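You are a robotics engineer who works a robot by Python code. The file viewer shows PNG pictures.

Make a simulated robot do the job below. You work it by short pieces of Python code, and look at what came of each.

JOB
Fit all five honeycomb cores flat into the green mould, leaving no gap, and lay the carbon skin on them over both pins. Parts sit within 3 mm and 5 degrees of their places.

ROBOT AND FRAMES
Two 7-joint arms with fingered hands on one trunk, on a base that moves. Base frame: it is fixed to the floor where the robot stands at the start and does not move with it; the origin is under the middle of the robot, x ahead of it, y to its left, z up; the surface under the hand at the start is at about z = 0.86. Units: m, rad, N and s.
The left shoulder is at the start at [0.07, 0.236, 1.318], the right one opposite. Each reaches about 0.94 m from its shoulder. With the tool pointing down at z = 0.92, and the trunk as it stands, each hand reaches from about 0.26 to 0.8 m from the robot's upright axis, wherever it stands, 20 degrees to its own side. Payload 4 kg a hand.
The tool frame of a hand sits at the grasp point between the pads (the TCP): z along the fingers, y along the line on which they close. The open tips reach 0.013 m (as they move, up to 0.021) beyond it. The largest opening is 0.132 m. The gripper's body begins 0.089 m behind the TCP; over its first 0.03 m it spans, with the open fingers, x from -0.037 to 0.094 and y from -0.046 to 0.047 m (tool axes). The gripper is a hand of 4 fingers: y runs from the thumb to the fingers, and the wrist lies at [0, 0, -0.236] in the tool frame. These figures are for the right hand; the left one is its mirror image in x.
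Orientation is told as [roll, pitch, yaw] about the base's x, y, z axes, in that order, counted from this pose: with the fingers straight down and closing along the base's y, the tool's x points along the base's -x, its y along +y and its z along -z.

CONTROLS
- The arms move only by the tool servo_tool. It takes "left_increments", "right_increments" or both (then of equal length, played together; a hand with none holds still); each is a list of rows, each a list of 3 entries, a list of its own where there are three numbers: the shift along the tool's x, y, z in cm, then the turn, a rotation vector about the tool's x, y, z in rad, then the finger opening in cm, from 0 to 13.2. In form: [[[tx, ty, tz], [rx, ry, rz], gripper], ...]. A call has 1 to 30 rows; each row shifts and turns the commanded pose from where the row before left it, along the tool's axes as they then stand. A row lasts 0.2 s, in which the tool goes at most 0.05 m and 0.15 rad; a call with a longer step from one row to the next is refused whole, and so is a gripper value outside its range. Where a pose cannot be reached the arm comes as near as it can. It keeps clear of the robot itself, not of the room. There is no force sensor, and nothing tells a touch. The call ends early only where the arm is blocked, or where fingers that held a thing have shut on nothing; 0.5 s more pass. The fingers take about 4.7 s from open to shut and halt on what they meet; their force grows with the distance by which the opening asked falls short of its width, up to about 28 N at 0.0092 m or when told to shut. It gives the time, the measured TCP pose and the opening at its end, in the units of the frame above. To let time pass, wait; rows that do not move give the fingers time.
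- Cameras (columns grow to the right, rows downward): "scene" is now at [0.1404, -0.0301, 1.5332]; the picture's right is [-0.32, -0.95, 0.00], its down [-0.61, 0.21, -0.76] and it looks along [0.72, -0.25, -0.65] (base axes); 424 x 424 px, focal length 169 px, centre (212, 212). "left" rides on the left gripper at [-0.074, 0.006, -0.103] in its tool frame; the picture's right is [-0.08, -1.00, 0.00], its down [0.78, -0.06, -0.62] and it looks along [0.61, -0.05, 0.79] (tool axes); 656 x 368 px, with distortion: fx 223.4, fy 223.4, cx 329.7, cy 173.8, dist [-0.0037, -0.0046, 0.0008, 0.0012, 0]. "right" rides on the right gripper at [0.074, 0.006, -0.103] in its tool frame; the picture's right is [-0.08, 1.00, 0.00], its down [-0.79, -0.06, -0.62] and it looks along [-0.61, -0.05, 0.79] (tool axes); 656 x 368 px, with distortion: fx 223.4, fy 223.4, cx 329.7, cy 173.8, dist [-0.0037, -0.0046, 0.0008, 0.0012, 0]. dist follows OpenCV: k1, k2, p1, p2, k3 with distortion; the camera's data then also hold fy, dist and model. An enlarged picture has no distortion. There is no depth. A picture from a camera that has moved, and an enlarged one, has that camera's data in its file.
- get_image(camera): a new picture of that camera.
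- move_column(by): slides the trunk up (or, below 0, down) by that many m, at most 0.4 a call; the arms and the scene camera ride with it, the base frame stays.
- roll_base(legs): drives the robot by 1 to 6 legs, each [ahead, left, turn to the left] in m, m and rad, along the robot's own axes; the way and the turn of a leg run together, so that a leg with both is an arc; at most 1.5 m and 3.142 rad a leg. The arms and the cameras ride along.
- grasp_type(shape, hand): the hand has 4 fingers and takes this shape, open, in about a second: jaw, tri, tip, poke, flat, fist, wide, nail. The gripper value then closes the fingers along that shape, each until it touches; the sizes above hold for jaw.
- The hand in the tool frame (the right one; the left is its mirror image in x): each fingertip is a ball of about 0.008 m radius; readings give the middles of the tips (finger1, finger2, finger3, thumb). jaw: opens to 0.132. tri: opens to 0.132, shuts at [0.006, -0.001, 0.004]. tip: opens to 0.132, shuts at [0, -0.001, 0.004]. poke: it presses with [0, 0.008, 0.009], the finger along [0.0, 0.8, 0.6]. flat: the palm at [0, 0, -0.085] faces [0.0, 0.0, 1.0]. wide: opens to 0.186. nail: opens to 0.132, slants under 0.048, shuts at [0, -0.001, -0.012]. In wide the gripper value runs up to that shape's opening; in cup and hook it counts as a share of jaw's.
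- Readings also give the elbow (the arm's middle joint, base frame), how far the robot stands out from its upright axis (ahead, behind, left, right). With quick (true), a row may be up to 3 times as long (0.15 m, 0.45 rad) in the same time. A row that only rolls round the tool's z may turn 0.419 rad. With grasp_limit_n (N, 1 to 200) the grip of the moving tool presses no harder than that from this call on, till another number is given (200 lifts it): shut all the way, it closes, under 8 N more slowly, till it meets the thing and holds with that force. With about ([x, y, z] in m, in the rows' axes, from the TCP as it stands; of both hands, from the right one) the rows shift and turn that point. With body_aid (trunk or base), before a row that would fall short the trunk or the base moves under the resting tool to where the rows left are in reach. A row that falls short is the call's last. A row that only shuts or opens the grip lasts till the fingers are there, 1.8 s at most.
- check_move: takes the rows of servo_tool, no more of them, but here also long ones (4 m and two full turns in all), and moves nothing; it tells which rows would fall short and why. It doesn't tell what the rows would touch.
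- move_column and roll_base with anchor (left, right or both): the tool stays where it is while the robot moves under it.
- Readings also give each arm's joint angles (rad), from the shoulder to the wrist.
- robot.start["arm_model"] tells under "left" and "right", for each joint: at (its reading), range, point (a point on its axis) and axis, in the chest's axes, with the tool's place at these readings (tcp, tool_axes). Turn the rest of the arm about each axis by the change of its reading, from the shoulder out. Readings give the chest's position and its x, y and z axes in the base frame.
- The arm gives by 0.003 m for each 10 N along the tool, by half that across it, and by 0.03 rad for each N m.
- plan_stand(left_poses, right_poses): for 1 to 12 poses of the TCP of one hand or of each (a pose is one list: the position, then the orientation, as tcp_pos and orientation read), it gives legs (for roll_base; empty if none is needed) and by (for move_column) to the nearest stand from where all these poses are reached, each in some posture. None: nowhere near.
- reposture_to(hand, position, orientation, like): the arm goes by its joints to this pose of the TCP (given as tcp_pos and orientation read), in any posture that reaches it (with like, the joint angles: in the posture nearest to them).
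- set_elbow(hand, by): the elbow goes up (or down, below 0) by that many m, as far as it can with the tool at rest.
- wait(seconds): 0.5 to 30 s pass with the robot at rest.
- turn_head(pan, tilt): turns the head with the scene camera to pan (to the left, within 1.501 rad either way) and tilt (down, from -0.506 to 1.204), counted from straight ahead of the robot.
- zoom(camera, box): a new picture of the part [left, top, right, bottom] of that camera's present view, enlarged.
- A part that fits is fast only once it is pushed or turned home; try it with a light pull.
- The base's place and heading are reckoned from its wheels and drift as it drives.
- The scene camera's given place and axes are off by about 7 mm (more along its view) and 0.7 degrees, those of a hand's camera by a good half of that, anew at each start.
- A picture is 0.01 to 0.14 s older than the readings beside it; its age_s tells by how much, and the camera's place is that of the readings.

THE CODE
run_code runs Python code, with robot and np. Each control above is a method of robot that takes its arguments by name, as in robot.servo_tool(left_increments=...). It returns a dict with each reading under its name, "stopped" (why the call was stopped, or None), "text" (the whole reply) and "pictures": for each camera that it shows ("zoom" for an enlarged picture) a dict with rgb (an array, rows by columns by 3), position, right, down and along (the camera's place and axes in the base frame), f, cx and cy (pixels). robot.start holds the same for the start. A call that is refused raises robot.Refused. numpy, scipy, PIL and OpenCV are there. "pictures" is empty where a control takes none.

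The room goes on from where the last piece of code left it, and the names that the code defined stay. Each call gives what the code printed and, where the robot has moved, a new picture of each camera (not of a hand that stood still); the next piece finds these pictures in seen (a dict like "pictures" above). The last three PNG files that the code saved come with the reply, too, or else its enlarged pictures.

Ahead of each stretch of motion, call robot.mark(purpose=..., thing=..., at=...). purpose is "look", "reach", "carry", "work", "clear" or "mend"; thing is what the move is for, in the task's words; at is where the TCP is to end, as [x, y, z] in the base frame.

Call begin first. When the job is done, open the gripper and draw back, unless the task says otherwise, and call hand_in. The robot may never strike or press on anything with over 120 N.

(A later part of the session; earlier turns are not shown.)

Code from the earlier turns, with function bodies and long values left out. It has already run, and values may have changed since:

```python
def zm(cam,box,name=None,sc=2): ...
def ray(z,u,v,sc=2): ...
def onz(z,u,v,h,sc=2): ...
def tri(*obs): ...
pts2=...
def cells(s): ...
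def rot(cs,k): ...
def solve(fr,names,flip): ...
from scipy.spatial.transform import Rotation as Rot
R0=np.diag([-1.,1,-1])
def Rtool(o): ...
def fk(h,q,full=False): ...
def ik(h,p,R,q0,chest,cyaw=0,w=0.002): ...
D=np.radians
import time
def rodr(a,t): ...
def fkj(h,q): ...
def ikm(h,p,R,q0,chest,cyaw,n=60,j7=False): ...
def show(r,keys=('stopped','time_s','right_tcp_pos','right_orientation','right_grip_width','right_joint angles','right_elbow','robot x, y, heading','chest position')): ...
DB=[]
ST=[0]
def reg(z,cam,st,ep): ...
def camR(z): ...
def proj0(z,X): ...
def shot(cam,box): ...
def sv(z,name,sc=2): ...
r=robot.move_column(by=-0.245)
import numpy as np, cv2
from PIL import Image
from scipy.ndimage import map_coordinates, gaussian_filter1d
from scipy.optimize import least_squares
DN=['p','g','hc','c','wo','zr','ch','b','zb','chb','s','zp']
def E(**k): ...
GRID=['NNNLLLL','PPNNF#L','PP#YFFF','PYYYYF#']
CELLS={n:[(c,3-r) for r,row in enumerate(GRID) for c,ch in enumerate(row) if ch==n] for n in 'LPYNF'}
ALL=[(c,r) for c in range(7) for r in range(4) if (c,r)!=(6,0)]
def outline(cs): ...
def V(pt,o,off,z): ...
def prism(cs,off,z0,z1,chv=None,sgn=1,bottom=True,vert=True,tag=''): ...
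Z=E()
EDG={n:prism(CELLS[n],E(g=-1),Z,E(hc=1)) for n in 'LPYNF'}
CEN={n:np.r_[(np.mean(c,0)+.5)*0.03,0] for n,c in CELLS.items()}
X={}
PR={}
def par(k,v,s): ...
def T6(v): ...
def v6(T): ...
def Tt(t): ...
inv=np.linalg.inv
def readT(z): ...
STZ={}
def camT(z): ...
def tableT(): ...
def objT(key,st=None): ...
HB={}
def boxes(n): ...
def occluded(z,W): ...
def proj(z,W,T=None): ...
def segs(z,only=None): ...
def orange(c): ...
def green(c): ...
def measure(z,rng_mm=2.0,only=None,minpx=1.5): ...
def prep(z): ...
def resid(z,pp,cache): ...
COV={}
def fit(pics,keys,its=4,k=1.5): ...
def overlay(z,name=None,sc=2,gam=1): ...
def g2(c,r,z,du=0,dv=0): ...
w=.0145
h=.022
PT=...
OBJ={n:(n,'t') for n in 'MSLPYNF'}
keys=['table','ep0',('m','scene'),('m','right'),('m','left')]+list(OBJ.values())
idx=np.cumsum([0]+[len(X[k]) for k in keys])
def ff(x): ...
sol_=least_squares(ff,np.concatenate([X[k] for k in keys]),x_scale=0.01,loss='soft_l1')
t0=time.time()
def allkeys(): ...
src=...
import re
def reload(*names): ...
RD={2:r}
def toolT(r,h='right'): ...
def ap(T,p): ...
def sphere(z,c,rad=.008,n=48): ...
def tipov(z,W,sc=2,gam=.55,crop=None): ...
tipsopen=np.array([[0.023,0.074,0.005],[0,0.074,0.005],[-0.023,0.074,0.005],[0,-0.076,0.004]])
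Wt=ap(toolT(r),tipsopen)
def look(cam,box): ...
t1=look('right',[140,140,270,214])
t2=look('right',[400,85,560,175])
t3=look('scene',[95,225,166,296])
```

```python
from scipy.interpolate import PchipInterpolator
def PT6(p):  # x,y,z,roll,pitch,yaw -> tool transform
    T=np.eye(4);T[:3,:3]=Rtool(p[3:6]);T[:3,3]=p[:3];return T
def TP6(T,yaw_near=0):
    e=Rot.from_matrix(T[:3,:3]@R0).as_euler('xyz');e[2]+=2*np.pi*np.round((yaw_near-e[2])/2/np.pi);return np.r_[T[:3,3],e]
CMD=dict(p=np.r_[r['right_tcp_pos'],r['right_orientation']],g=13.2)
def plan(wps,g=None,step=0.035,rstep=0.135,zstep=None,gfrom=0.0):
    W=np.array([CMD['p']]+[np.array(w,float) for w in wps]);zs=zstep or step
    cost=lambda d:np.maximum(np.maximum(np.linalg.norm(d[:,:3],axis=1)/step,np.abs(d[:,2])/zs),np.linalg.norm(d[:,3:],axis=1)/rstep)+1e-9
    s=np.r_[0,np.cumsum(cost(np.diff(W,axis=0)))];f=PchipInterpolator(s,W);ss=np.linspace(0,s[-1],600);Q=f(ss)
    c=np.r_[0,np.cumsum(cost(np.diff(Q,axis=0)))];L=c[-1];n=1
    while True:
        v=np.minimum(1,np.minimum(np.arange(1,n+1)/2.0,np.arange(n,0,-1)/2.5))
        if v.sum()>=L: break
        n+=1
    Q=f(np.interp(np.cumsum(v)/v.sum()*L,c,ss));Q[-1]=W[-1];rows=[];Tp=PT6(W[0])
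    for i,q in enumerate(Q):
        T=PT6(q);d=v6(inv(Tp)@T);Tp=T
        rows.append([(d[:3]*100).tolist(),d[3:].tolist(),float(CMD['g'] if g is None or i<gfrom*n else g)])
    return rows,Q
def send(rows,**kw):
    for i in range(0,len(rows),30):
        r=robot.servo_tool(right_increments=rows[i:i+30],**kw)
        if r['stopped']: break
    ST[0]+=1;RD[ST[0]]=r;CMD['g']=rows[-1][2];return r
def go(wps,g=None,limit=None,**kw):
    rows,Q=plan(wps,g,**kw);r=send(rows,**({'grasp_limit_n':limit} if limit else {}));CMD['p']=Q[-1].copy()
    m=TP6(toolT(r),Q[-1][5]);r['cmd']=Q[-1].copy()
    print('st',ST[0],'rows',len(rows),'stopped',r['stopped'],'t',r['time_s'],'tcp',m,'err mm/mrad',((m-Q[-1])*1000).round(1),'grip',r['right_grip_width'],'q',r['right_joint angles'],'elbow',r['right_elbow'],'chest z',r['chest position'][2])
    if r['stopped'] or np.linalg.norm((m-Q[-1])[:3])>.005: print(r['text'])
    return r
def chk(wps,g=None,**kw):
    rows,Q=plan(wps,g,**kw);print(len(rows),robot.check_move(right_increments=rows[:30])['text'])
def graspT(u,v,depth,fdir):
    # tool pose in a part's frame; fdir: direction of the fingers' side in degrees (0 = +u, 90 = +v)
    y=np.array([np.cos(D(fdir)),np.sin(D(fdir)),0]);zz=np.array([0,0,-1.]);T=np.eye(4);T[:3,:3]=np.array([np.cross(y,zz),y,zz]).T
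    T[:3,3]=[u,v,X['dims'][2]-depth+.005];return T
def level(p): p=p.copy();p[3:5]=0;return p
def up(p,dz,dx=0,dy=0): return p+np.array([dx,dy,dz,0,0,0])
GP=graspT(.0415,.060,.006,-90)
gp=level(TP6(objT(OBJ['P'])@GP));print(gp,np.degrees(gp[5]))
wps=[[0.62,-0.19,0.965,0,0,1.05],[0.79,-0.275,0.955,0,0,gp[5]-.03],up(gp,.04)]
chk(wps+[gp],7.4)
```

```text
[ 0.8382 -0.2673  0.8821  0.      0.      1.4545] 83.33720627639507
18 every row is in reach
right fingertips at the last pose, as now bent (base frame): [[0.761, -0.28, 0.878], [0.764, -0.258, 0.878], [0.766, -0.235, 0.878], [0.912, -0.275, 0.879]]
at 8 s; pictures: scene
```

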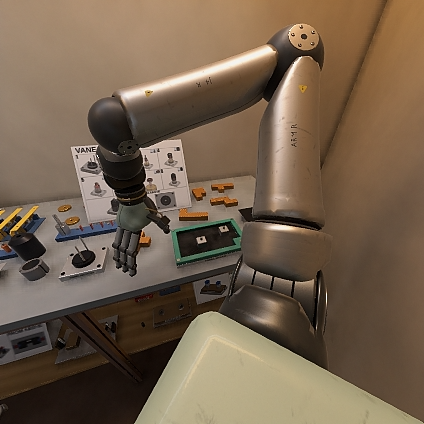

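```python
robot.mark(purpose='reach',thing='P-shaped honeycomb core',at=gp[:3].tolist())
r=robot.grasp_type(shape='tip',hand='right');print(r['right_fingertips'])
r=go(wps,7.4);print(r['right_fingertips'])
NAT={'scene':(168.9,212,212,424,424),'right':(223.4,329.7,173.8,656,368)}
def corners(n): 
    d=X['dims'];return np.array([e[0]@d for e in EDG[n]]+[e[1]@d for e in EDG[n]])
def boxfor(cam,W,margin=6):
    z=robot.get_image(camera=cam)['pictures'][cam];z.update(cam=cam,st=ST[0],ep=1)
    f,cx,cy,Wd,H=NAT[cam];p,dp=proj(z,W);p=p[dp>.02]
    lo=np.maximum(p.min(0)-margin,0);hi=np.minimum(p.max(0)+margin,[Wd,H])
    sz=np.maximum(hi-lo,np.array([Wd,H])/5.95);c=np.clip((lo+hi)/2,sz/2,np.array([Wd,H])-sz/2)
    return np.r_[c-sz/2,c+sz/2]
def snap(cam,W=None,box=None,margin=6):
    z=shot(cam,boxfor(cam,W,margin) if box is None else box);z['objs']=list(OBJ.values());camT(z);return z
def wc(n): return ap(objT(OBJ[n],ST[0]),corners(n))
a=snap('right',wc('P'));b=snap('right',box=[0,0,656,368]);c=snap('scene',wc('P'));d=snap('scene',wc('M'),margin=0)
sv(a,'a.png');sv(c,'b.png')
```

```text
[[0.0229, 0.0993, -0.0092], [-0.0003, 0.0739, 0.0044], [-0.0231, 0.1, -0.0093], [-0.0002, -0.076, 0.0049]]
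st 3 rows 17 stopped None t 13.3 tcp [ 0.837  -0.2659  0.9233  0.003  -0.      1.451 ] err mm/mrad [-1.2  1.4  1.2  3.  -0.  -3.5] grip 0.0735 q [-0.915, 2.398, -0.293, 0.656, -0.749, 1.325, -0.792] elbow [0.513, -0.1615, 1.2036] chest z 1.0723
[[0.0228, 0.1026, -0.0125], [0.0, 0.0454, 0.0048], [-0.0234, 0.1029, -0.0119], [0.0008, -0.0469, 0.0041]]
at 13 s; pictures: scene, right, a.png, b.png
```

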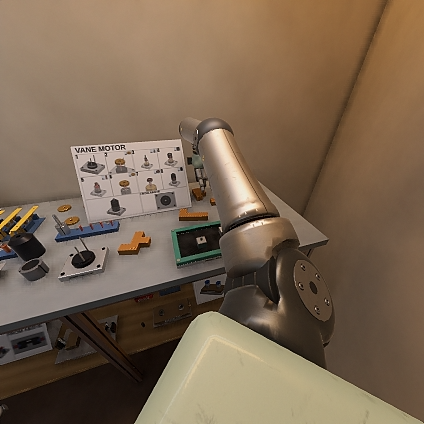

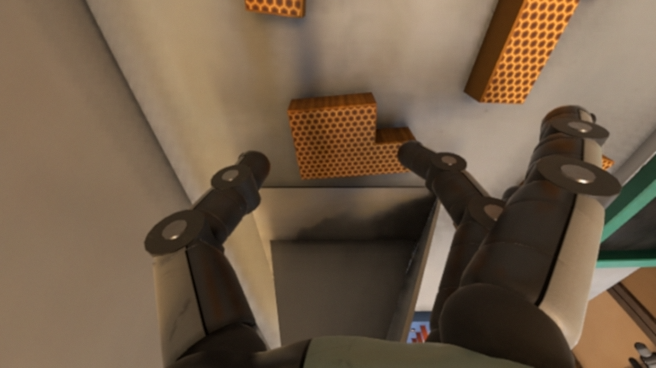

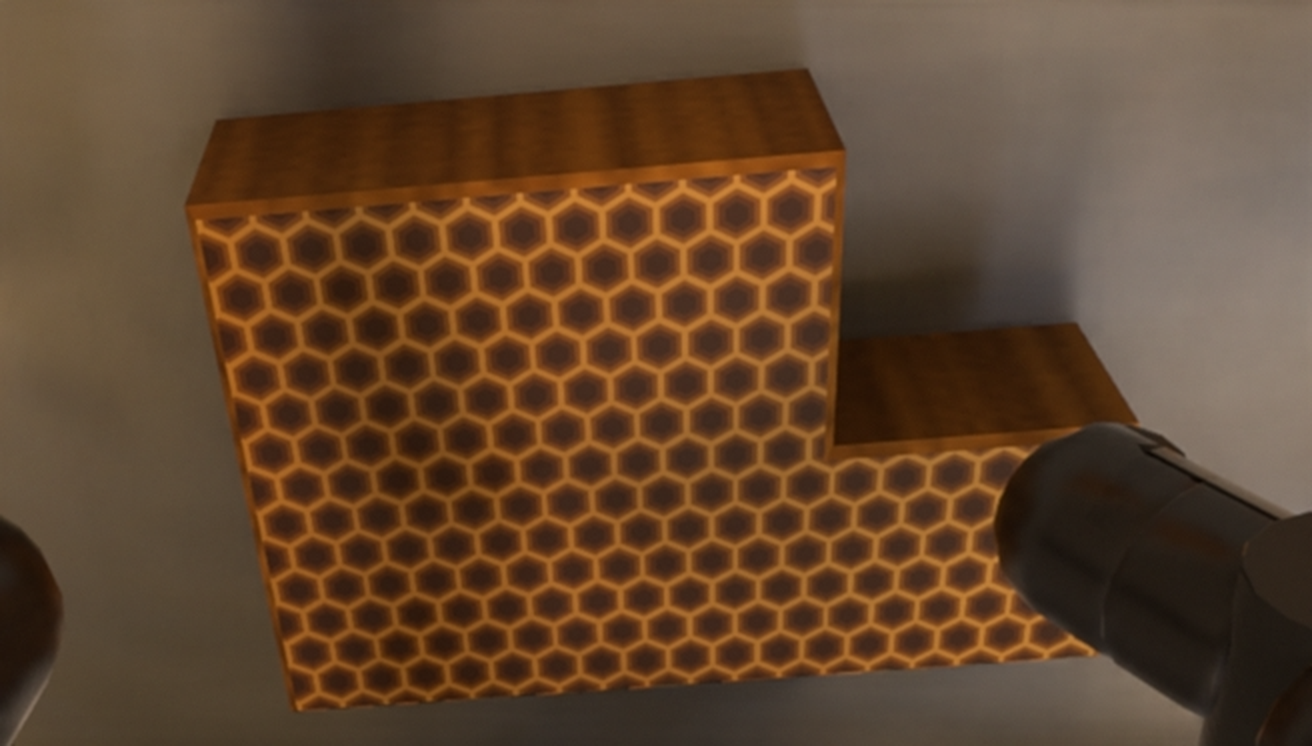

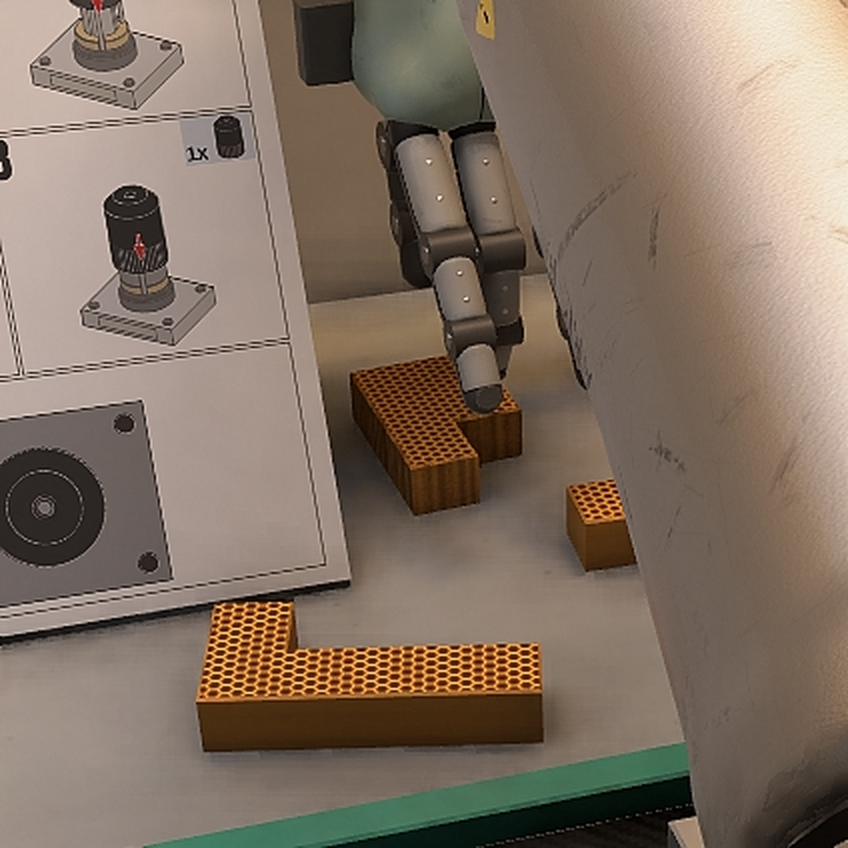

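```python
src=src.replace("and pr[int(i-sg*6)][0]>110]","and pr[int(i-sg*6)][0]>70 and orange(pr[int(i-sg*6)])]").replace("if g[i]>.55*gm","if g[i]>(.55 if ppm<3 else .3)*gm");reload('measure')
def local(pics,keys,rngs=((4,6),(2,3),(1,1.5),(.6,1.5))):
    nk=list({('n',z['cam'],z['st']) for z in pics})
    for rg,k in rngs:
        for z in pics: measure(z,rg)
        o=fit(pics,keys+nk,2,k)
    return o
def glob(new=(),its=2):
    for z in new: measure(z,.7)
    return fit(DB,allkeys(),its)
new=[a,b,c,d]
print(local(new,[]));print(glob(new));print(glob(new))
for k in ['dims','table',('m','right'),('m','scene'),('n','right',3),('n','scene',3),OBJ['P'],OBJ['M']]: print(k,X[k]*1000,COV[k]*1000)
gp=level(TP6(objT(OBJ['P'])@GP));print(gp)
p_,d_=ray(c,297,40);print('box on hand',p_+d_*(0.84-p_[0])/d_[0]);p_,d_=ray(c,262,130);print('card',p_+d_*(0.84-p_[0])/d_[0])
overlay(a,'a.png');Image.fromarray(tipov(b,ap(toolT(r),r['right_fingertips']))).save('b.png')
```

```text
(280, 0.3, 0.03)
(2163, 0.31, 0.03)
(2162, 0.31, 0.03)
dims [30.      0.4897 23.2578  0.5232 17.1321 12.7418  1.2709  0.4441 22.7839  1.207  -0.2241 36.    ] [0.001  0.0115 0.0414 0.0233 0.0403 0.0831 0.0231 0.0191 0.0911 0.0291 0.0389 2.    ]
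table [858.693    0.698   -0.1251] [2.256  0.9047 0.8622]
('m', 'right') [-1.3976 -0.674   3.468  -0.5264 -0.7011  1.8638] [0.7349 1.4848 1.8013 1.0429 1.1346 1.2919]
('m', 'scene') [ 5.6668 -1.6996  1.4026  1.2862 -6.5884 -1.7158] [0.8549 1.8401 1.5415 0.9893 1.2543 1.3287]
('n', 'right', 3) [-0.1029  0.2716 -0.628  -0.5642 -0.6158  0.049 ] [0.4675 0.432  0.4246 0.9283 0.8586 0.7824]
('n', 'scene', 3) [ 0.0226  0.0964 -0.0559  0.0754  0.2413 -0.1945] [0.3405 0.332  0.3282 0.6787 0.6825 0.7038]
('P', 't') [  830.0532  -250.3194 -1684.7009] [0.8017 0.6427 1.4753]
('M', 't') [  510.1229  -141.2184 -1769.5848    14.4694] [0.731  0.6577 1.3464 0.1082]
[ 0.8373 -0.2658  0.8809  0.      0.      1.4569]
box on hand [ 0.84   -0.2054  1.0404]
card [ 0.84   -0.1881  1.0081]
at 13 s; pictures: a.png, b.png
```

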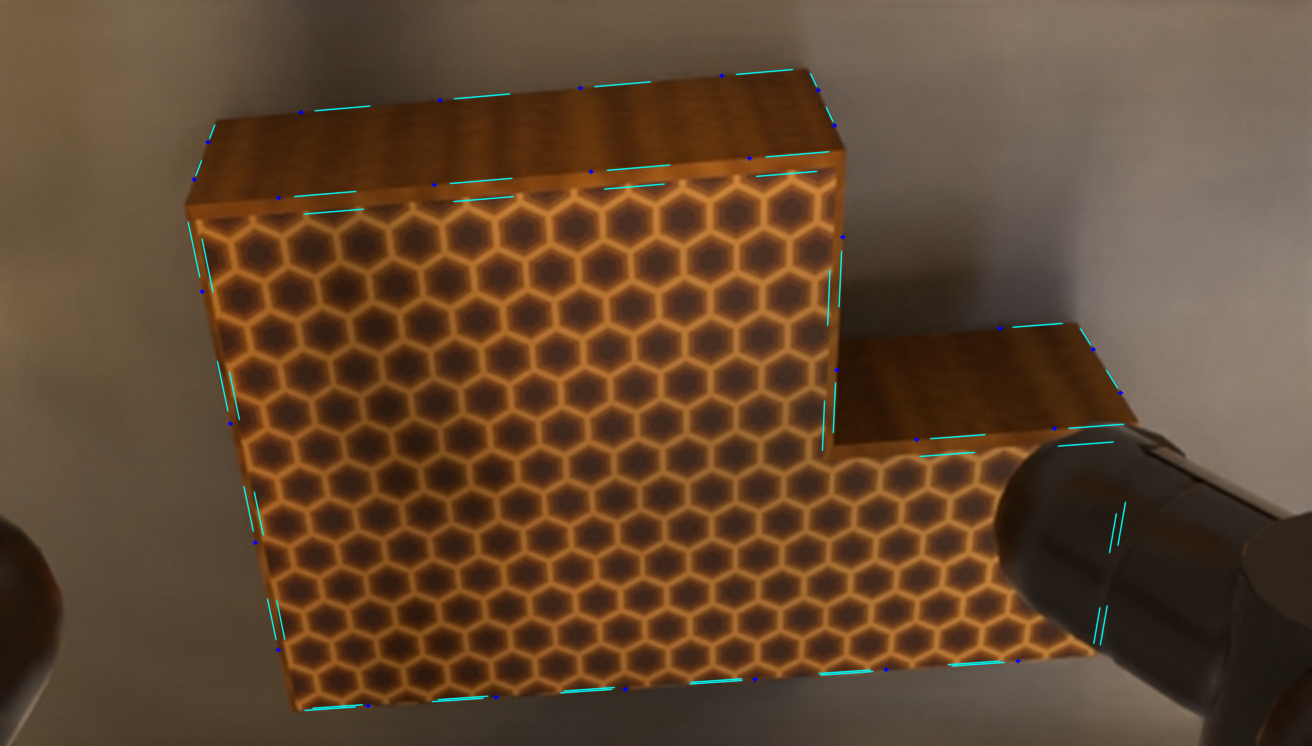

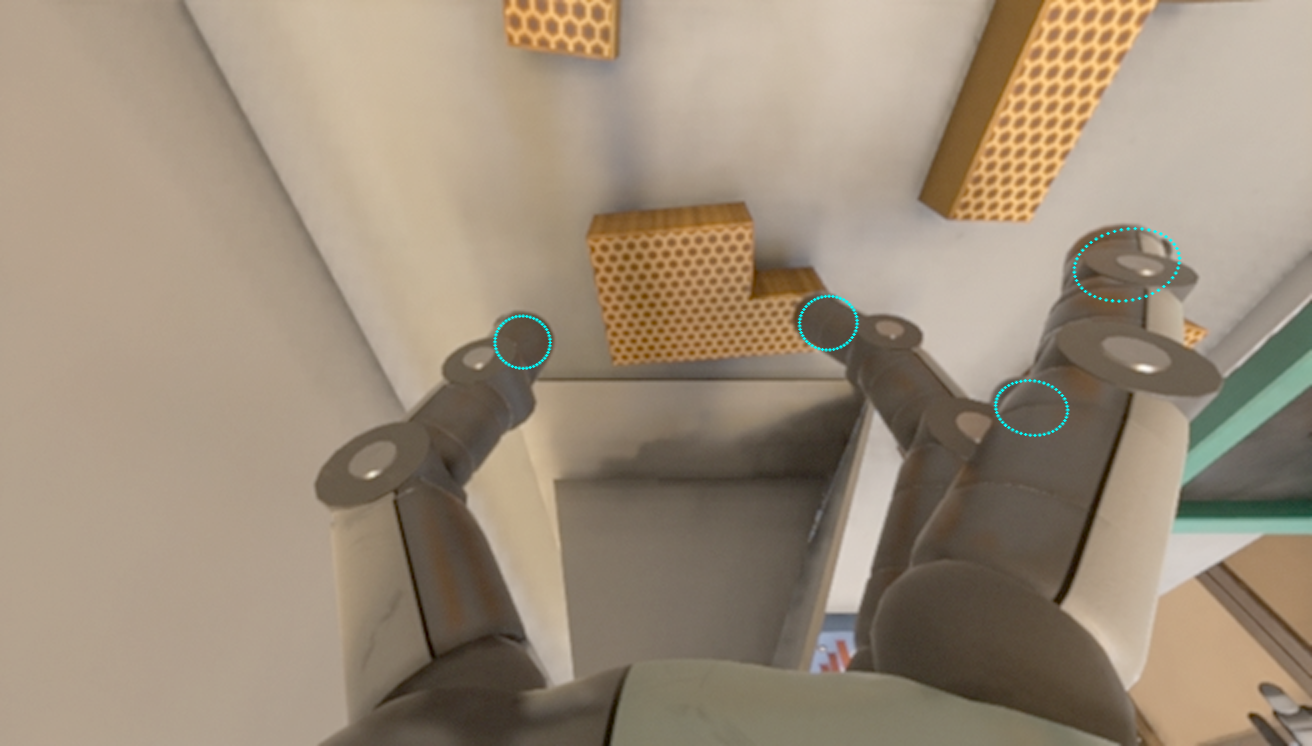

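```python
PR['table'][0][0]=.8595;PR['table'][1][0]=.0002;glob()
MN=[v6(inv(toolT(RD[s]))@readT(STZ[('n','right',s)])) for s in (2,3)];print(MN)
MOUNT=T6(np.mean(MN,0))
def trueT(st=None):
    st=ST[0] if st is None else st
    return camT(STZ[('n','right',st)])@inv(MOUNT@T6(X[('m','right')]))
def corr(target,gain=1.): return target+gain*(CMD['p']-TP6(trueT(),CMD['p'][5]))
gp=level(TP6(objT(OBJ['P'])@GP));print(gp,TP6(trueT()),corr(gp))
r=go([corr(gp,.7)],7.0,zstep=.02)
def grip(g,n=1,limit=None):
    r=send([[[0,0,0],[0,0,0],float(g)]]*n,**({'grasp_limit_n':limit} if limit else {}))
    print('st',ST[0],'grip',r['right_grip_width'],r['stopped'],'t',r['time_s'],r['right_tcp_pos'],r['right_fingertips']);return r
a=snap('right',wc('P'));b=snap('right',box=[0,0,656,368]);print(local([a,b],[]))
print('tool off the grasp (tool axes)',v6(inv(objT(OBJ['P'])@GP)@trueT())*1000)
off=v6(inv(objT(OBJ['P'])@GP)@trueT())
if np.abs(off[:3]).max()<.0018: r=grip(0,1,10)
```

```text
[array([ 0.0753,  0.0057, -0.1038, -0.5051, -0.5456,  1.5805]), array([ 0.0749,  0.0041, -0.102 , -0.5056, -0.5437,  1.5806])]
[ 0.8373 -0.2658  0.8817  0.      0.      1.4568] [ 0.8379 -0.266   0.9231  0.0032 -0.0001  1.4508] [ 0.8376 -0.267   0.8808 -0.0032  0.0001  1.4605]
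st 4 rows 4 stopped None t 14.5 tcp [ 0.8367 -0.2656  0.8812 -0.      0.005   1.461 ] err mm/mrad [-0.8  1.   0.1  2.3  4.9  1.6] grip 0.0698 q [-0.925, 2.358, -0.216, 0.73, -0.745, 1.197, -0.78] elbow [0.5116, -0.1706, 1.1974] chest z 1.0723
(78, 0.49, 0.05)
tool off the grasp (tool axes) [-0.4058 -0.1785  0.1088  1.3561  5.3489 -3.271 ]
st 5 grip 0.0537 None t 16.0 [0.837, -0.2663, 0.8832] [[0.0225, 0.0959, -0.0058], [-0.001, 0.0337, 0.0048], [-0.0229, 0.0922, -0.003], [0.0007, -0.0368, 0.0032]]
at 16 s; pictures: scene, right, 057_zoom.png, 058_zoom.png
```

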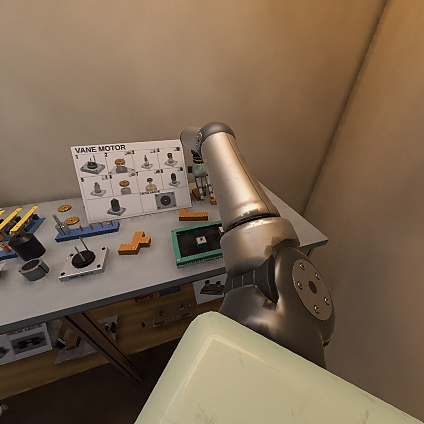

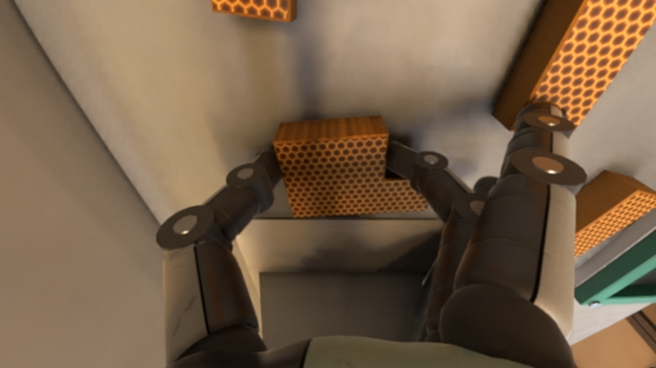

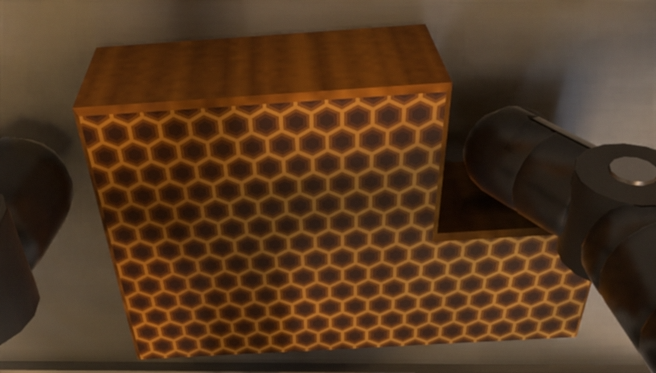

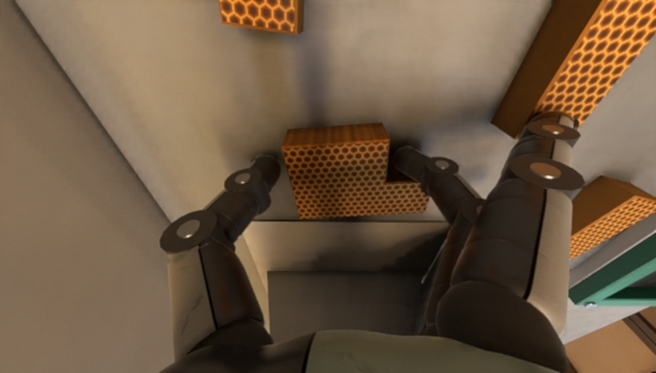

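```python
def hold(n,Tw=None,sig=(.005,.1)):
    # new in-hand pose variable, started from the part's last pose
    z=robot.get_image(camera='right')['pictures']['right'];z.update(cam='right',st=ST[0],ep=1);C=camT(z)
    T=objT(OBJ[n],ST[0]) if Tw is None else Tw
    k=(n,'h',ST[0]);HB[k]=inv(C)@T;par(k,np.zeros(6),np.array([sig[0]]*3+[sig[1]]*3));OBJ[n]=k;return k
def inhand(n,G):
    d=v6(inv(objT(OBJ[n],ST[0])@G)@trueT());print('tool vs planned grasp mm',(d[:3]*1000).round(2),'deg',np.degrees(d[3:]).round(2))
    print('tips in part frame mm',(ap(inv(objT(OBJ[n],ST[0]))@trueT(),RD[ST[0]]['right_fingertips'])*1000).round(1).tolist())
k=hold('P')
a=snap('right',wc('P'),margin=14);b=snap('right',box=[0,0,656,368]);c=snap('scene',wc('P'))
print(local([a,b,c],[k],((6,10),(4,6),(2,3),(1,1.5),(.6,1.5))));inhand('P',GP)
print('moved',v6(Tt(-CEN['P'])@inv(objT(('P','t')))@objT(k,ST[0])@Tt(CEN['P']))*1000)
overlay(a,'a.png',gam=.7);overlay(c,'b.png')
```

```text
(159, 0.29, 0.11)
tool vs planned grasp mm [-0.2   0.66 -0.14] deg [-0.18 -0.58 -0.03]
tips in part frame mm [[63.9, -36.5, 28.3], [40.3, 25.6, 17.7], [18.5, -32.9, 25.9], [42.0, 96.1, 19.1]]
moved [  0.0407  -1.399    2.8859  -7.137  -17.3227   5.01  ]
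at 16 s; pictures: a.png, b.png
```

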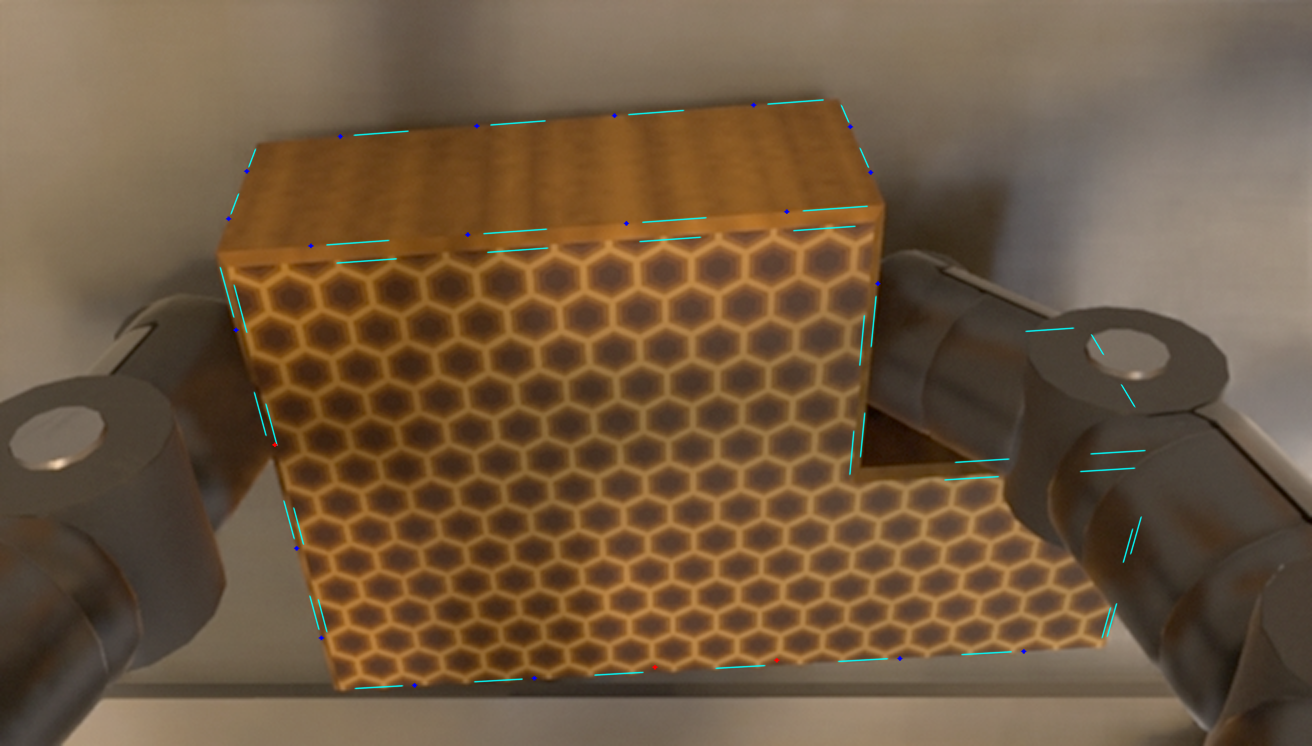

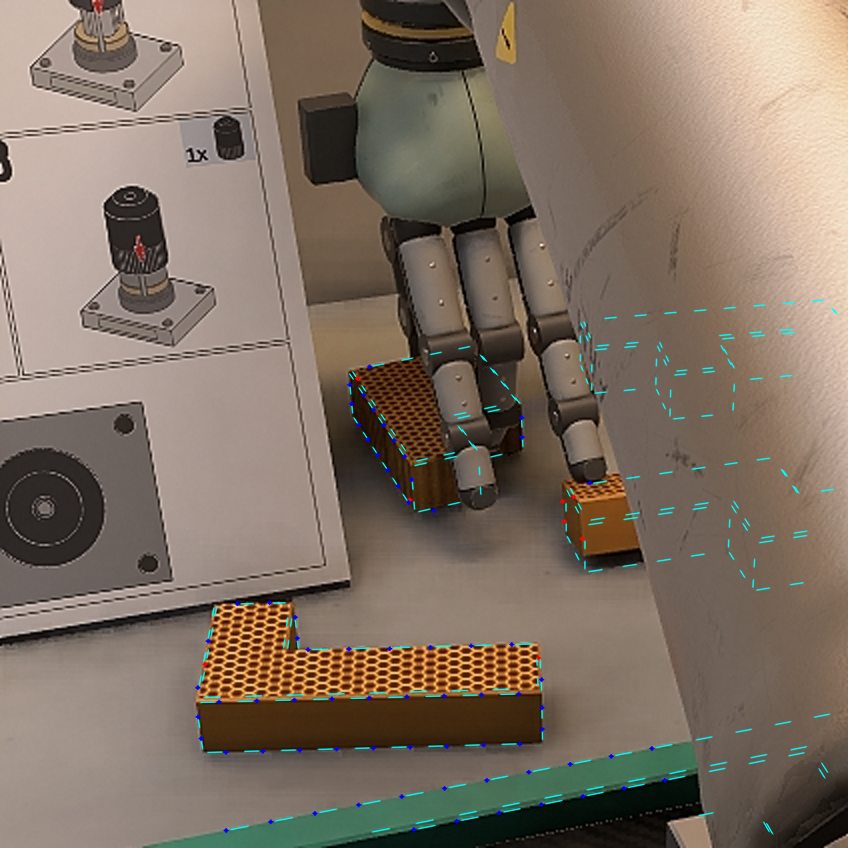

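```python
for z in (a,b,c):
    z['objs']=[o for o in z['objs'] if o[0]!='N'];z['meas']=[m for m in z['meas'] if m['key'][0]!='N']
def placeT(n,du=0,dv=0,dz=0,dyaw=0): return objT(OBJ['M'])@Tt(CEN[n])@T6([du,dv,dz,0,0,dyaw])@Tt(-CEN[n])
def toolfor(n,Tw,near=None): return TP6(Tw@inv(objT(OBJ[n],ST[0]))@trueT(),CMD['p'][5] if near is None else near)
pp=level(TP6(placeT('P',-.0004)@GP));print(pp)
robot.mark(purpose='carry',thing='P-shaped honeycomb core',at=pp[:3].tolist())
p0=CMD['p'].copy()
rows1,Q1=plan([up(p0,.012)],zstep=.004);CMD['p']=Q1[-1].copy()
rows2,Q2=plan([level(up(p0,.045,-.008)),[0.71,-0.26,0.955,0,0,1.43],up(pp,.058,.03,-.02),up(pp,.027)],zstep=.02);CMD['p']=Q2[-1].copy()
r=send(rows1+rows2);show(r);print(CMD)
def relie(n):
    k=(n,'t',ST[0]);par(k,X[OBJ[n]].copy(),1.);OBJ[n]=k;return k
kN=relie('N')
def rel(n):
    d=v6(Tt(-CEN[n])@inv(objT(OBJ['M']))@objT(OBJ[n],ST[0])@Tt(CEN[n]));print(n,'vs its place: u,v,z mm',(d[:3]*1000).round(2),'tilt u,v, yaw deg',np.degrees(d[3:]).round(2));return d
k=hold('P')
a=snap('right',wc('P'),margin=30);b=snap('right',box=[0,0,656,368]);c=snap('scene',wc('M'),margin=0);d=snap('scene',wc('N'));e=snap('right',box=[170,0,500,185])
sv(a,'a.png');sv(c,'b.png');overlay(d,'c.png')
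```

```text
[ 0.5227 -0.0786  0.8963  0.      0.      1.3719]
{'stopped': 'stopped in row 19 (right hand): the held thing left the tool; the commanded pose is now the measured one', 'time_s': 20.6, 'right_tcp_pos': [0.5397, -0.0884, 0.9465], 'right_orientation': [-0.001, 0.001, 1.373], 'right_grip_width': 0.0309, 'right_joint angles': [0.173, 2.304, -0.044, 2.213, -1.208, 0.656, -0.093], 'right_elbow': [0.3326, -0.2983, 1.3074], 'robot x, y, heading': [0.007, 0.0721, 0.6], 'chest position': [0.0072, 0.0735, 1.0729]}
{'p': array([ 0.5227, -0.0786,  0.9233,  0.    ,  0.    ,  1.3719]), 'g': 0.0}
at 21 s; pictures: scene, right, a.png, b.png, c.png
```

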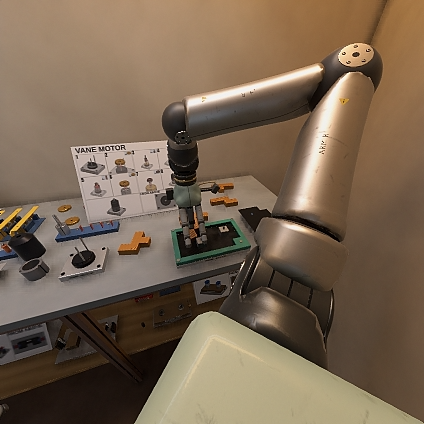

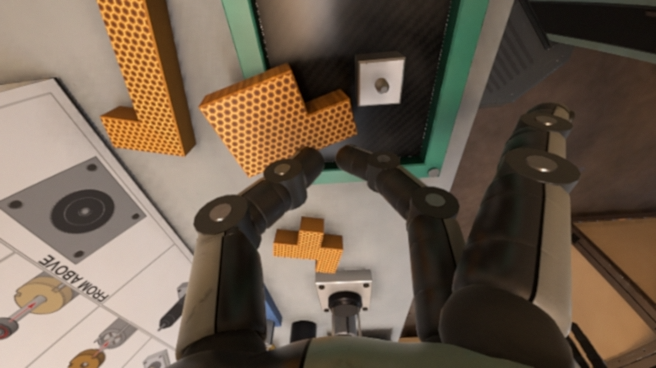

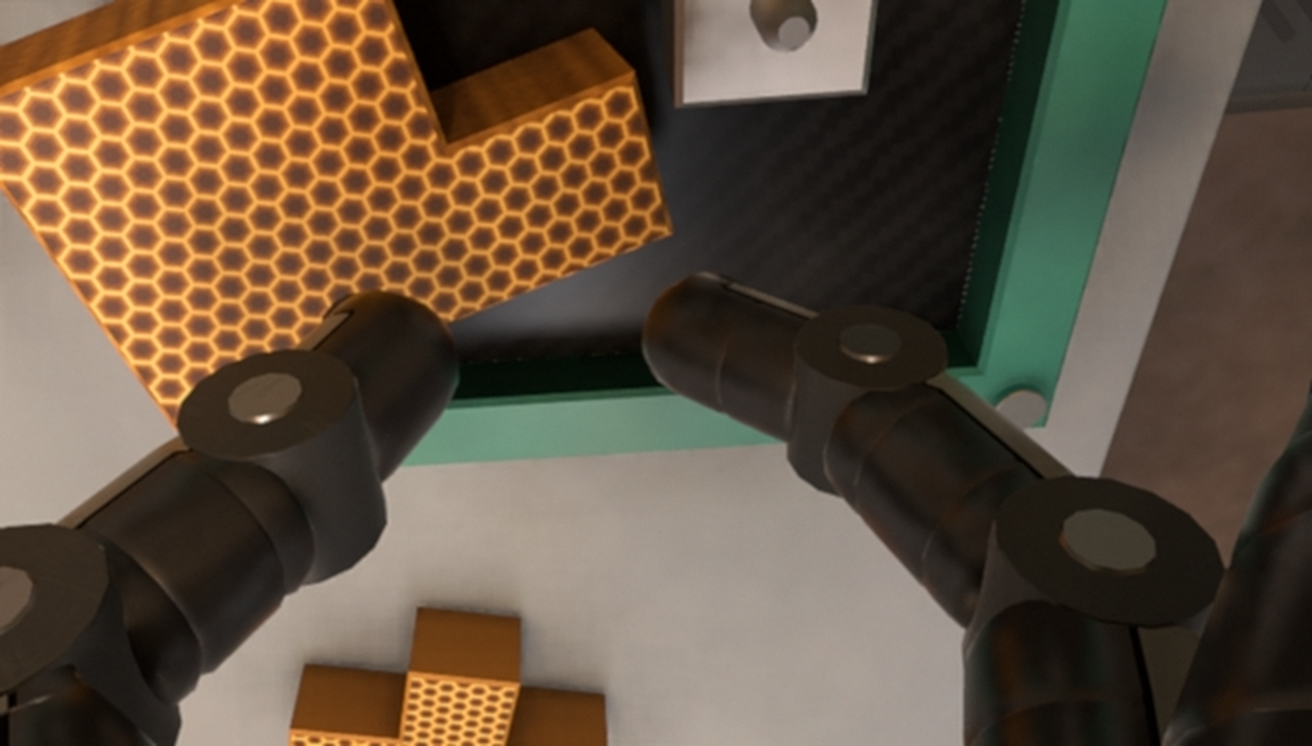

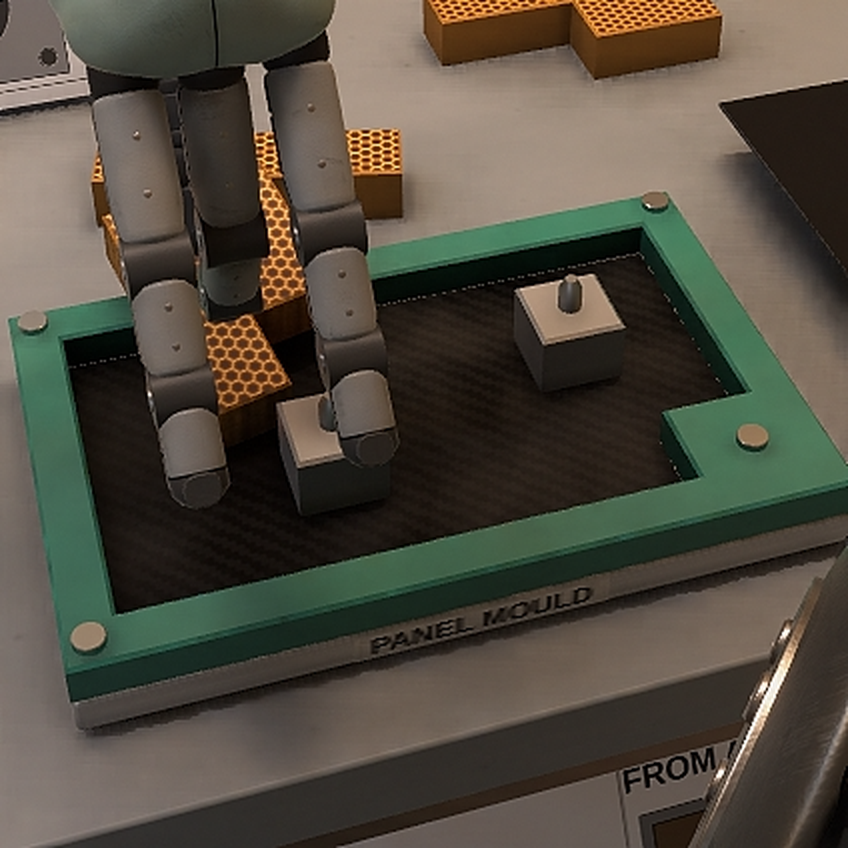

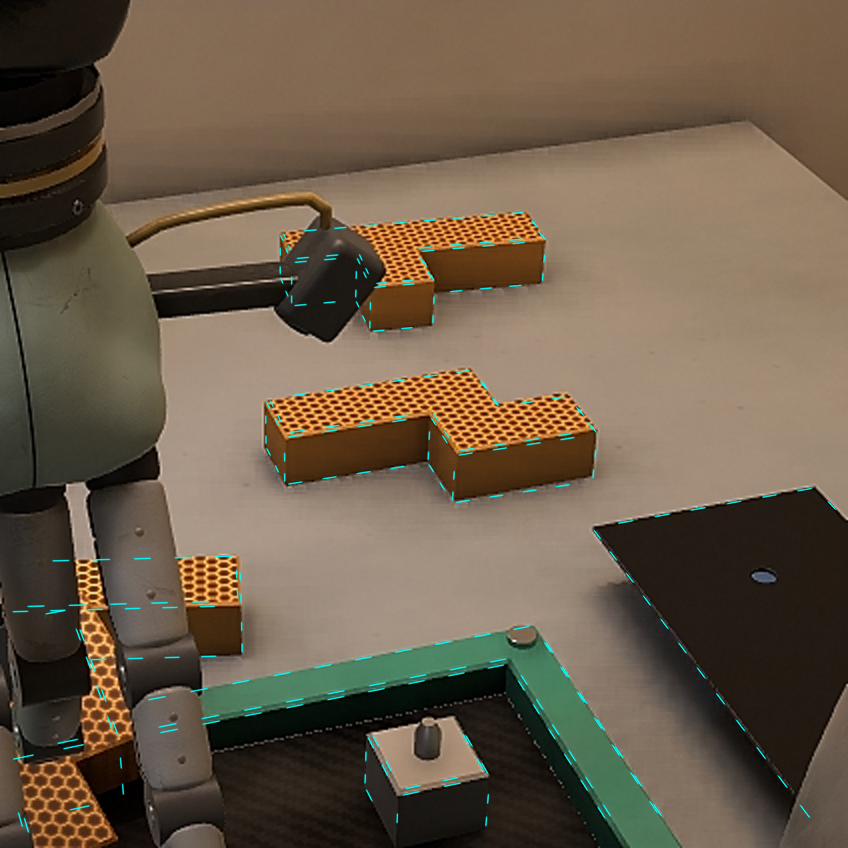

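```python
CMD['p']=TP6(toolT(r),1.37)
old=OBJ['P'];kP=('P','m',ST[0]);par(kP,[.015,.06,.013,0,0,.4],1.);OBJ['P']=kP
for z in (a,b,c,d,e): z['objs']=list(OBJ.values())
del X[old]
hh=X['dims'][2]-X['dims'][9]
PTs=[(a,g2(0,0,hh),(672,236),2),(a,g2(1,0,hh),(636,72),2),(a,g2(1,0,0),(595,30),2),(a,g2(1,1,hh),(447,146),2)]
s0=seen['right'];s0.update(cam='right',st=ST[0],ep=1)
PTs+=[(s0,g2(2,3,hh),(199,107),1),(s0,g2(0,3,hh),(246,177),1),(s0,g2(2,1,hh),(292,70),1)]
def ff(x):
    X[kP]=x.copy();return np.concatenate([proj(z,ap(objT(kP),l))[0][0]-((np.array(uv)+.5)/sc-.5) for z,l,uv,sc in PTs])
so=least_squares(ff,X[kP],x_scale=.01);ff(so.x);print(so.x,np.abs(so.fun).max())
new=[a,b,c,d,e]
print(local(new,[kP,kN]));print(glob(new));rel('P');print(X[kN]-X[('N','t')])
for k in ['dims','table',('m','right'),('n','right',ST[0]),OBJ['M']]: print(k,X[k]*1000,COV[k]*1000)
print((ap(inv(objT(OBJ['M']))@objT(kP),[g2(0,0,0),g2(1,0,0),g2(2,1,0),g2(2,3,0),g2(0,3,0)])*1000).round(1))
print(r['right_fingertips']);print(robot.get_image(camera='right')['text'])
overlay(b,'a.png');overlay(e,'b.png')
```

```text
[ 0.0265  0.0668  0.0144  0.2392 -0.0421  0.1991] 3.2229847756678964
(419, 0.43, 0.09)
(2814, 0.33, 0.05)
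P vs its place: u,v,z mm [26.59 67.35 13.34] tilt u,v, yaw deg [14.44 -1.61 12.22]
[ 0.0008 -0.0003  0.0357]
dims [30.      0.4883 23.272   0.502  17.0941 12.7495  1.2646  0.4344 22.7689  1.2029 -0.1681 36.    ] [0.001  0.0103 0.037  0.0211 0.0355 0.0758 0.02   0.0174 0.0862 0.027  0.0369 2.    ]
table [859.4951   0.4259  -0.4874] [0.1992 0.7582 0.6942]
('m', 'right') [-1.589  -0.8785  2.5709 -0.3562 -1.6919  2.5488] [0.5931 0.397  0.3707 0.8426 0.9186 1.0218]
('n', 'right', 6) [-0.4218 -0.12   -0.2931  0.7188  0.1932  1.101 ] [0.287  0.2903 0.2609 0.6995 0.7894 0.6015]
('M', 't') [  509.5038  -141.7414 -1770.5664    14.5473] [0.5497 0.5153 1.0871 0.0937]
[[ 38.1  64.5  -0.6]
 [ 67.4  70.7   1. ]
 [ 90.3 105.3  10. ]
 [ 77.5 162.   24.7]
 [ 18.9 149.7  21.4]]
[[0.0236, 0.0949, -0.0057], [0.0001, 0.0209, 0.005], [-0.0224, 0.0992, -0.0085], [0.0006, -0.0261, 0.0032]]
taken
at 21 s; pictures: a.png, b.png
```

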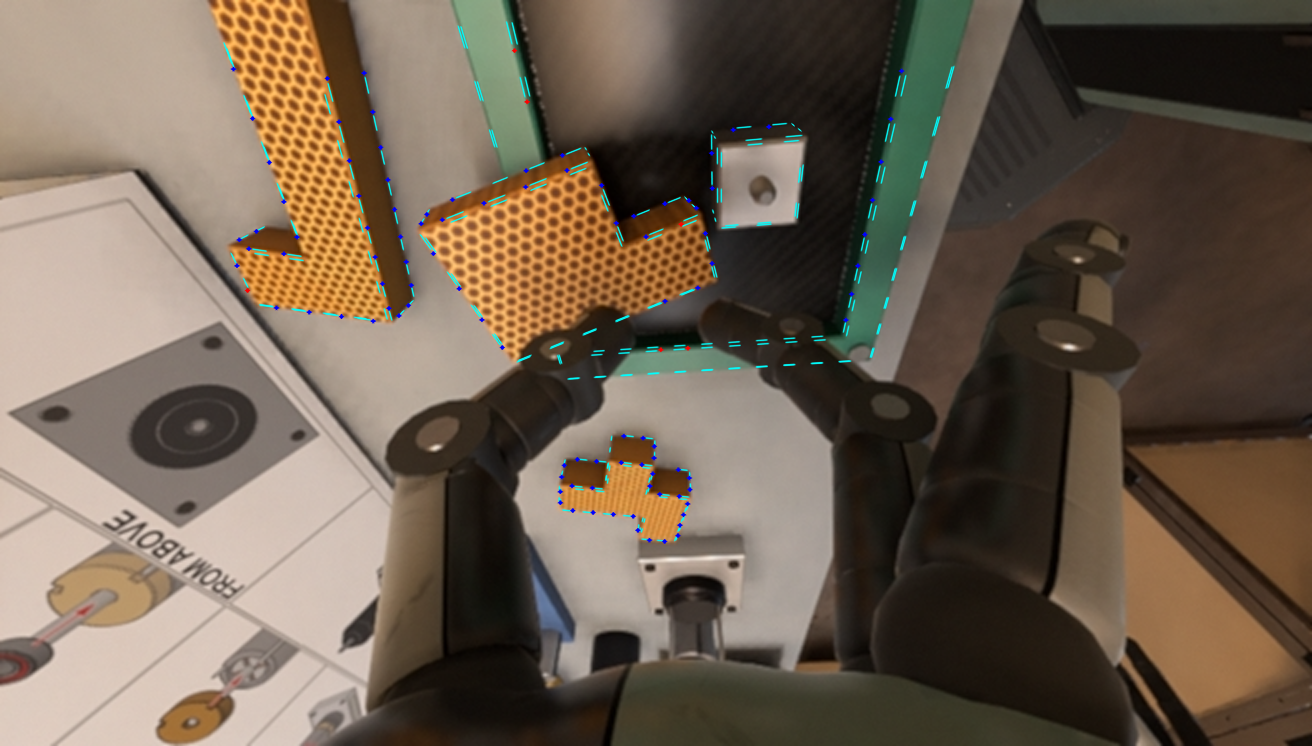

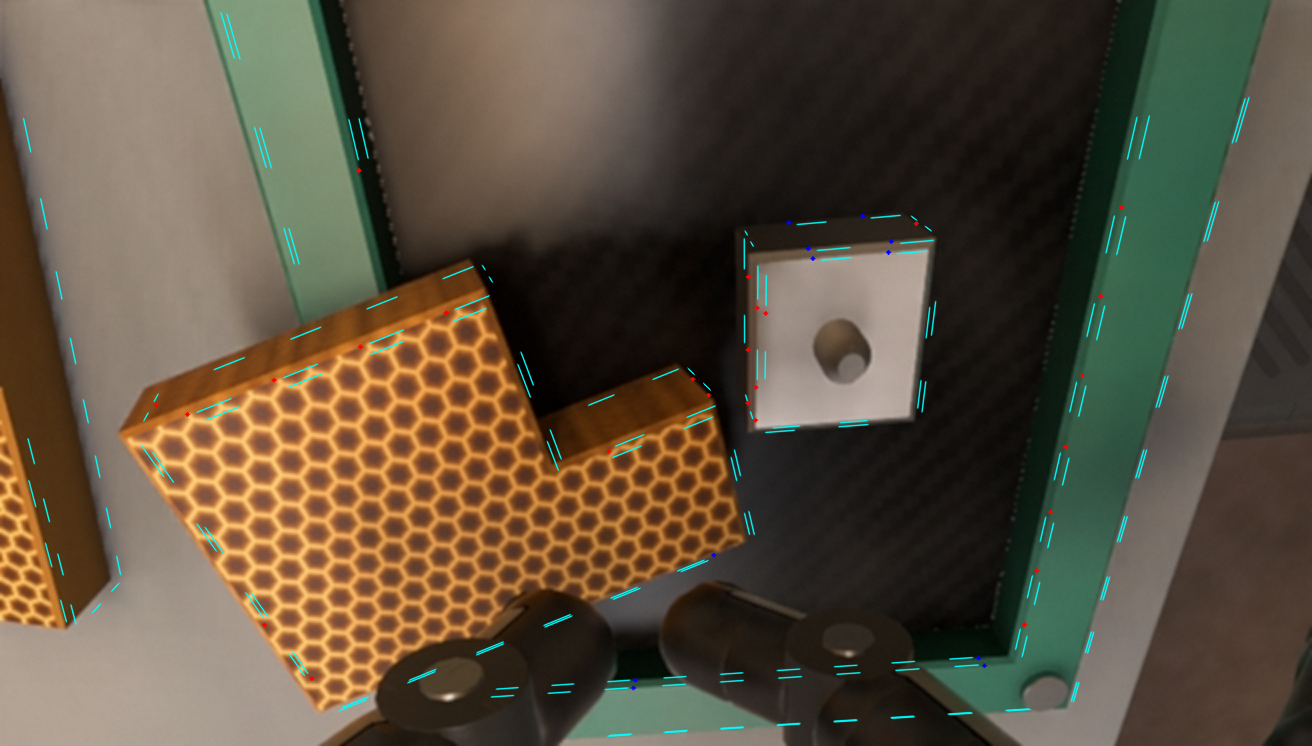

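```python
def drop(pics):
    ids={id(z) for z in pics};DB[:]=[z for z in DB if id(z) not in ids]
drop(new);ST[0]+=1;RD[ST[0]]=r
gi=robot.get_image(camera='right');print({k:v for k,v in gi.items() if k!='pictures'})
a=snap('right',wc('P'),margin=10);b=snap('right',box=[0,0,656,368]);c=snap('scene',wc('M'),margin=0);d=snap('scene',wc('N'));e=snap('right',box=[170,0,500,185])
new=[a,b,c,d,e];print([z['position'] for z in new])
print(local(new,[kP,kN]));print(glob(new));rel('P');print(X[kN]-X[('N','t')])
for k in ['dims',('m','right'),('n','right',ST[0]),OBJ['M']]: print(k,X[k]*1000,COV[k]*1000)
print((ap(inv(objT(OBJ['M']))@objT(kP),[g2(0,0,0),g2(1,0,0),g2(2,1,0),g2(2,3,0),g2(0,3,0)])*1000).round(1))
print(TP6(trueT()),CMD)
overlay(a,'a.png');overlay(e,'b.png')
```

```text
{'stopped': None, 'text': 'taken', 'taken': ''}
[array([ 0.5209, -0.1616,  1.0513]), array([ 0.5209, -0.1616,  1.0513]), array([0.1324, 0.0566, 1.2959]), array([0.1324, 0.0566, 1.2959]), array([ 0.5209, -0.1616,  1.0513])]
(466, 0.32, 0.05)
(2855, 0.31, 0.04)
P vs its place: u,v,z mm [26.8  67.48 13.2 ] tilt u,v, yaw deg [14.49 -1.45 12.22]
[ 0.0008 -0.0003  0.0356]
dims [29.9999  0.4903 23.2754  0.494  17.0925 12.7591  1.2628  0.4506 22.7844  1.2127 -0.171  36.    ] [0.001  0.0101 0.0344 0.0206 0.0349 0.0746 0.0186 0.016  0.0848 0.0235 0.0371 2.    ]
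('m', 'right') [-1.4871 -0.6856  3.0043 -0.2909 -1.541   2.1795] [0.5918 0.396  0.3698 0.8421 0.9136 1.0199]
('n', 'right', 7) [ 0.8598 -0.5035  0.7071  0.1361  0.6751  0.1481] [0.2657 0.2864 0.2594 0.7058 0.6608 0.5716]
('M', 't') [  509.862   -141.5881 -1770.3822    14.5148] [0.5492 0.5148 1.0866 0.0929]
[[ 38.3  64.7  -0.7]
 [ 67.6  70.9   0.8]
 [ 90.5 105.4   9.7]
 [ 77.8 162.2  24.5]
 [ 19.1 149.8  21.4]]
[ 0.5392 -0.0886  0.9475  0.0038  0.0002  1.3731] {'p': array([ 0.5397, -0.0884,  0.9465, -0.001 ,  0.001 ,  1.373 ]), 'g': 0.0}
at 21 s; pictures: a.png, b.png
```

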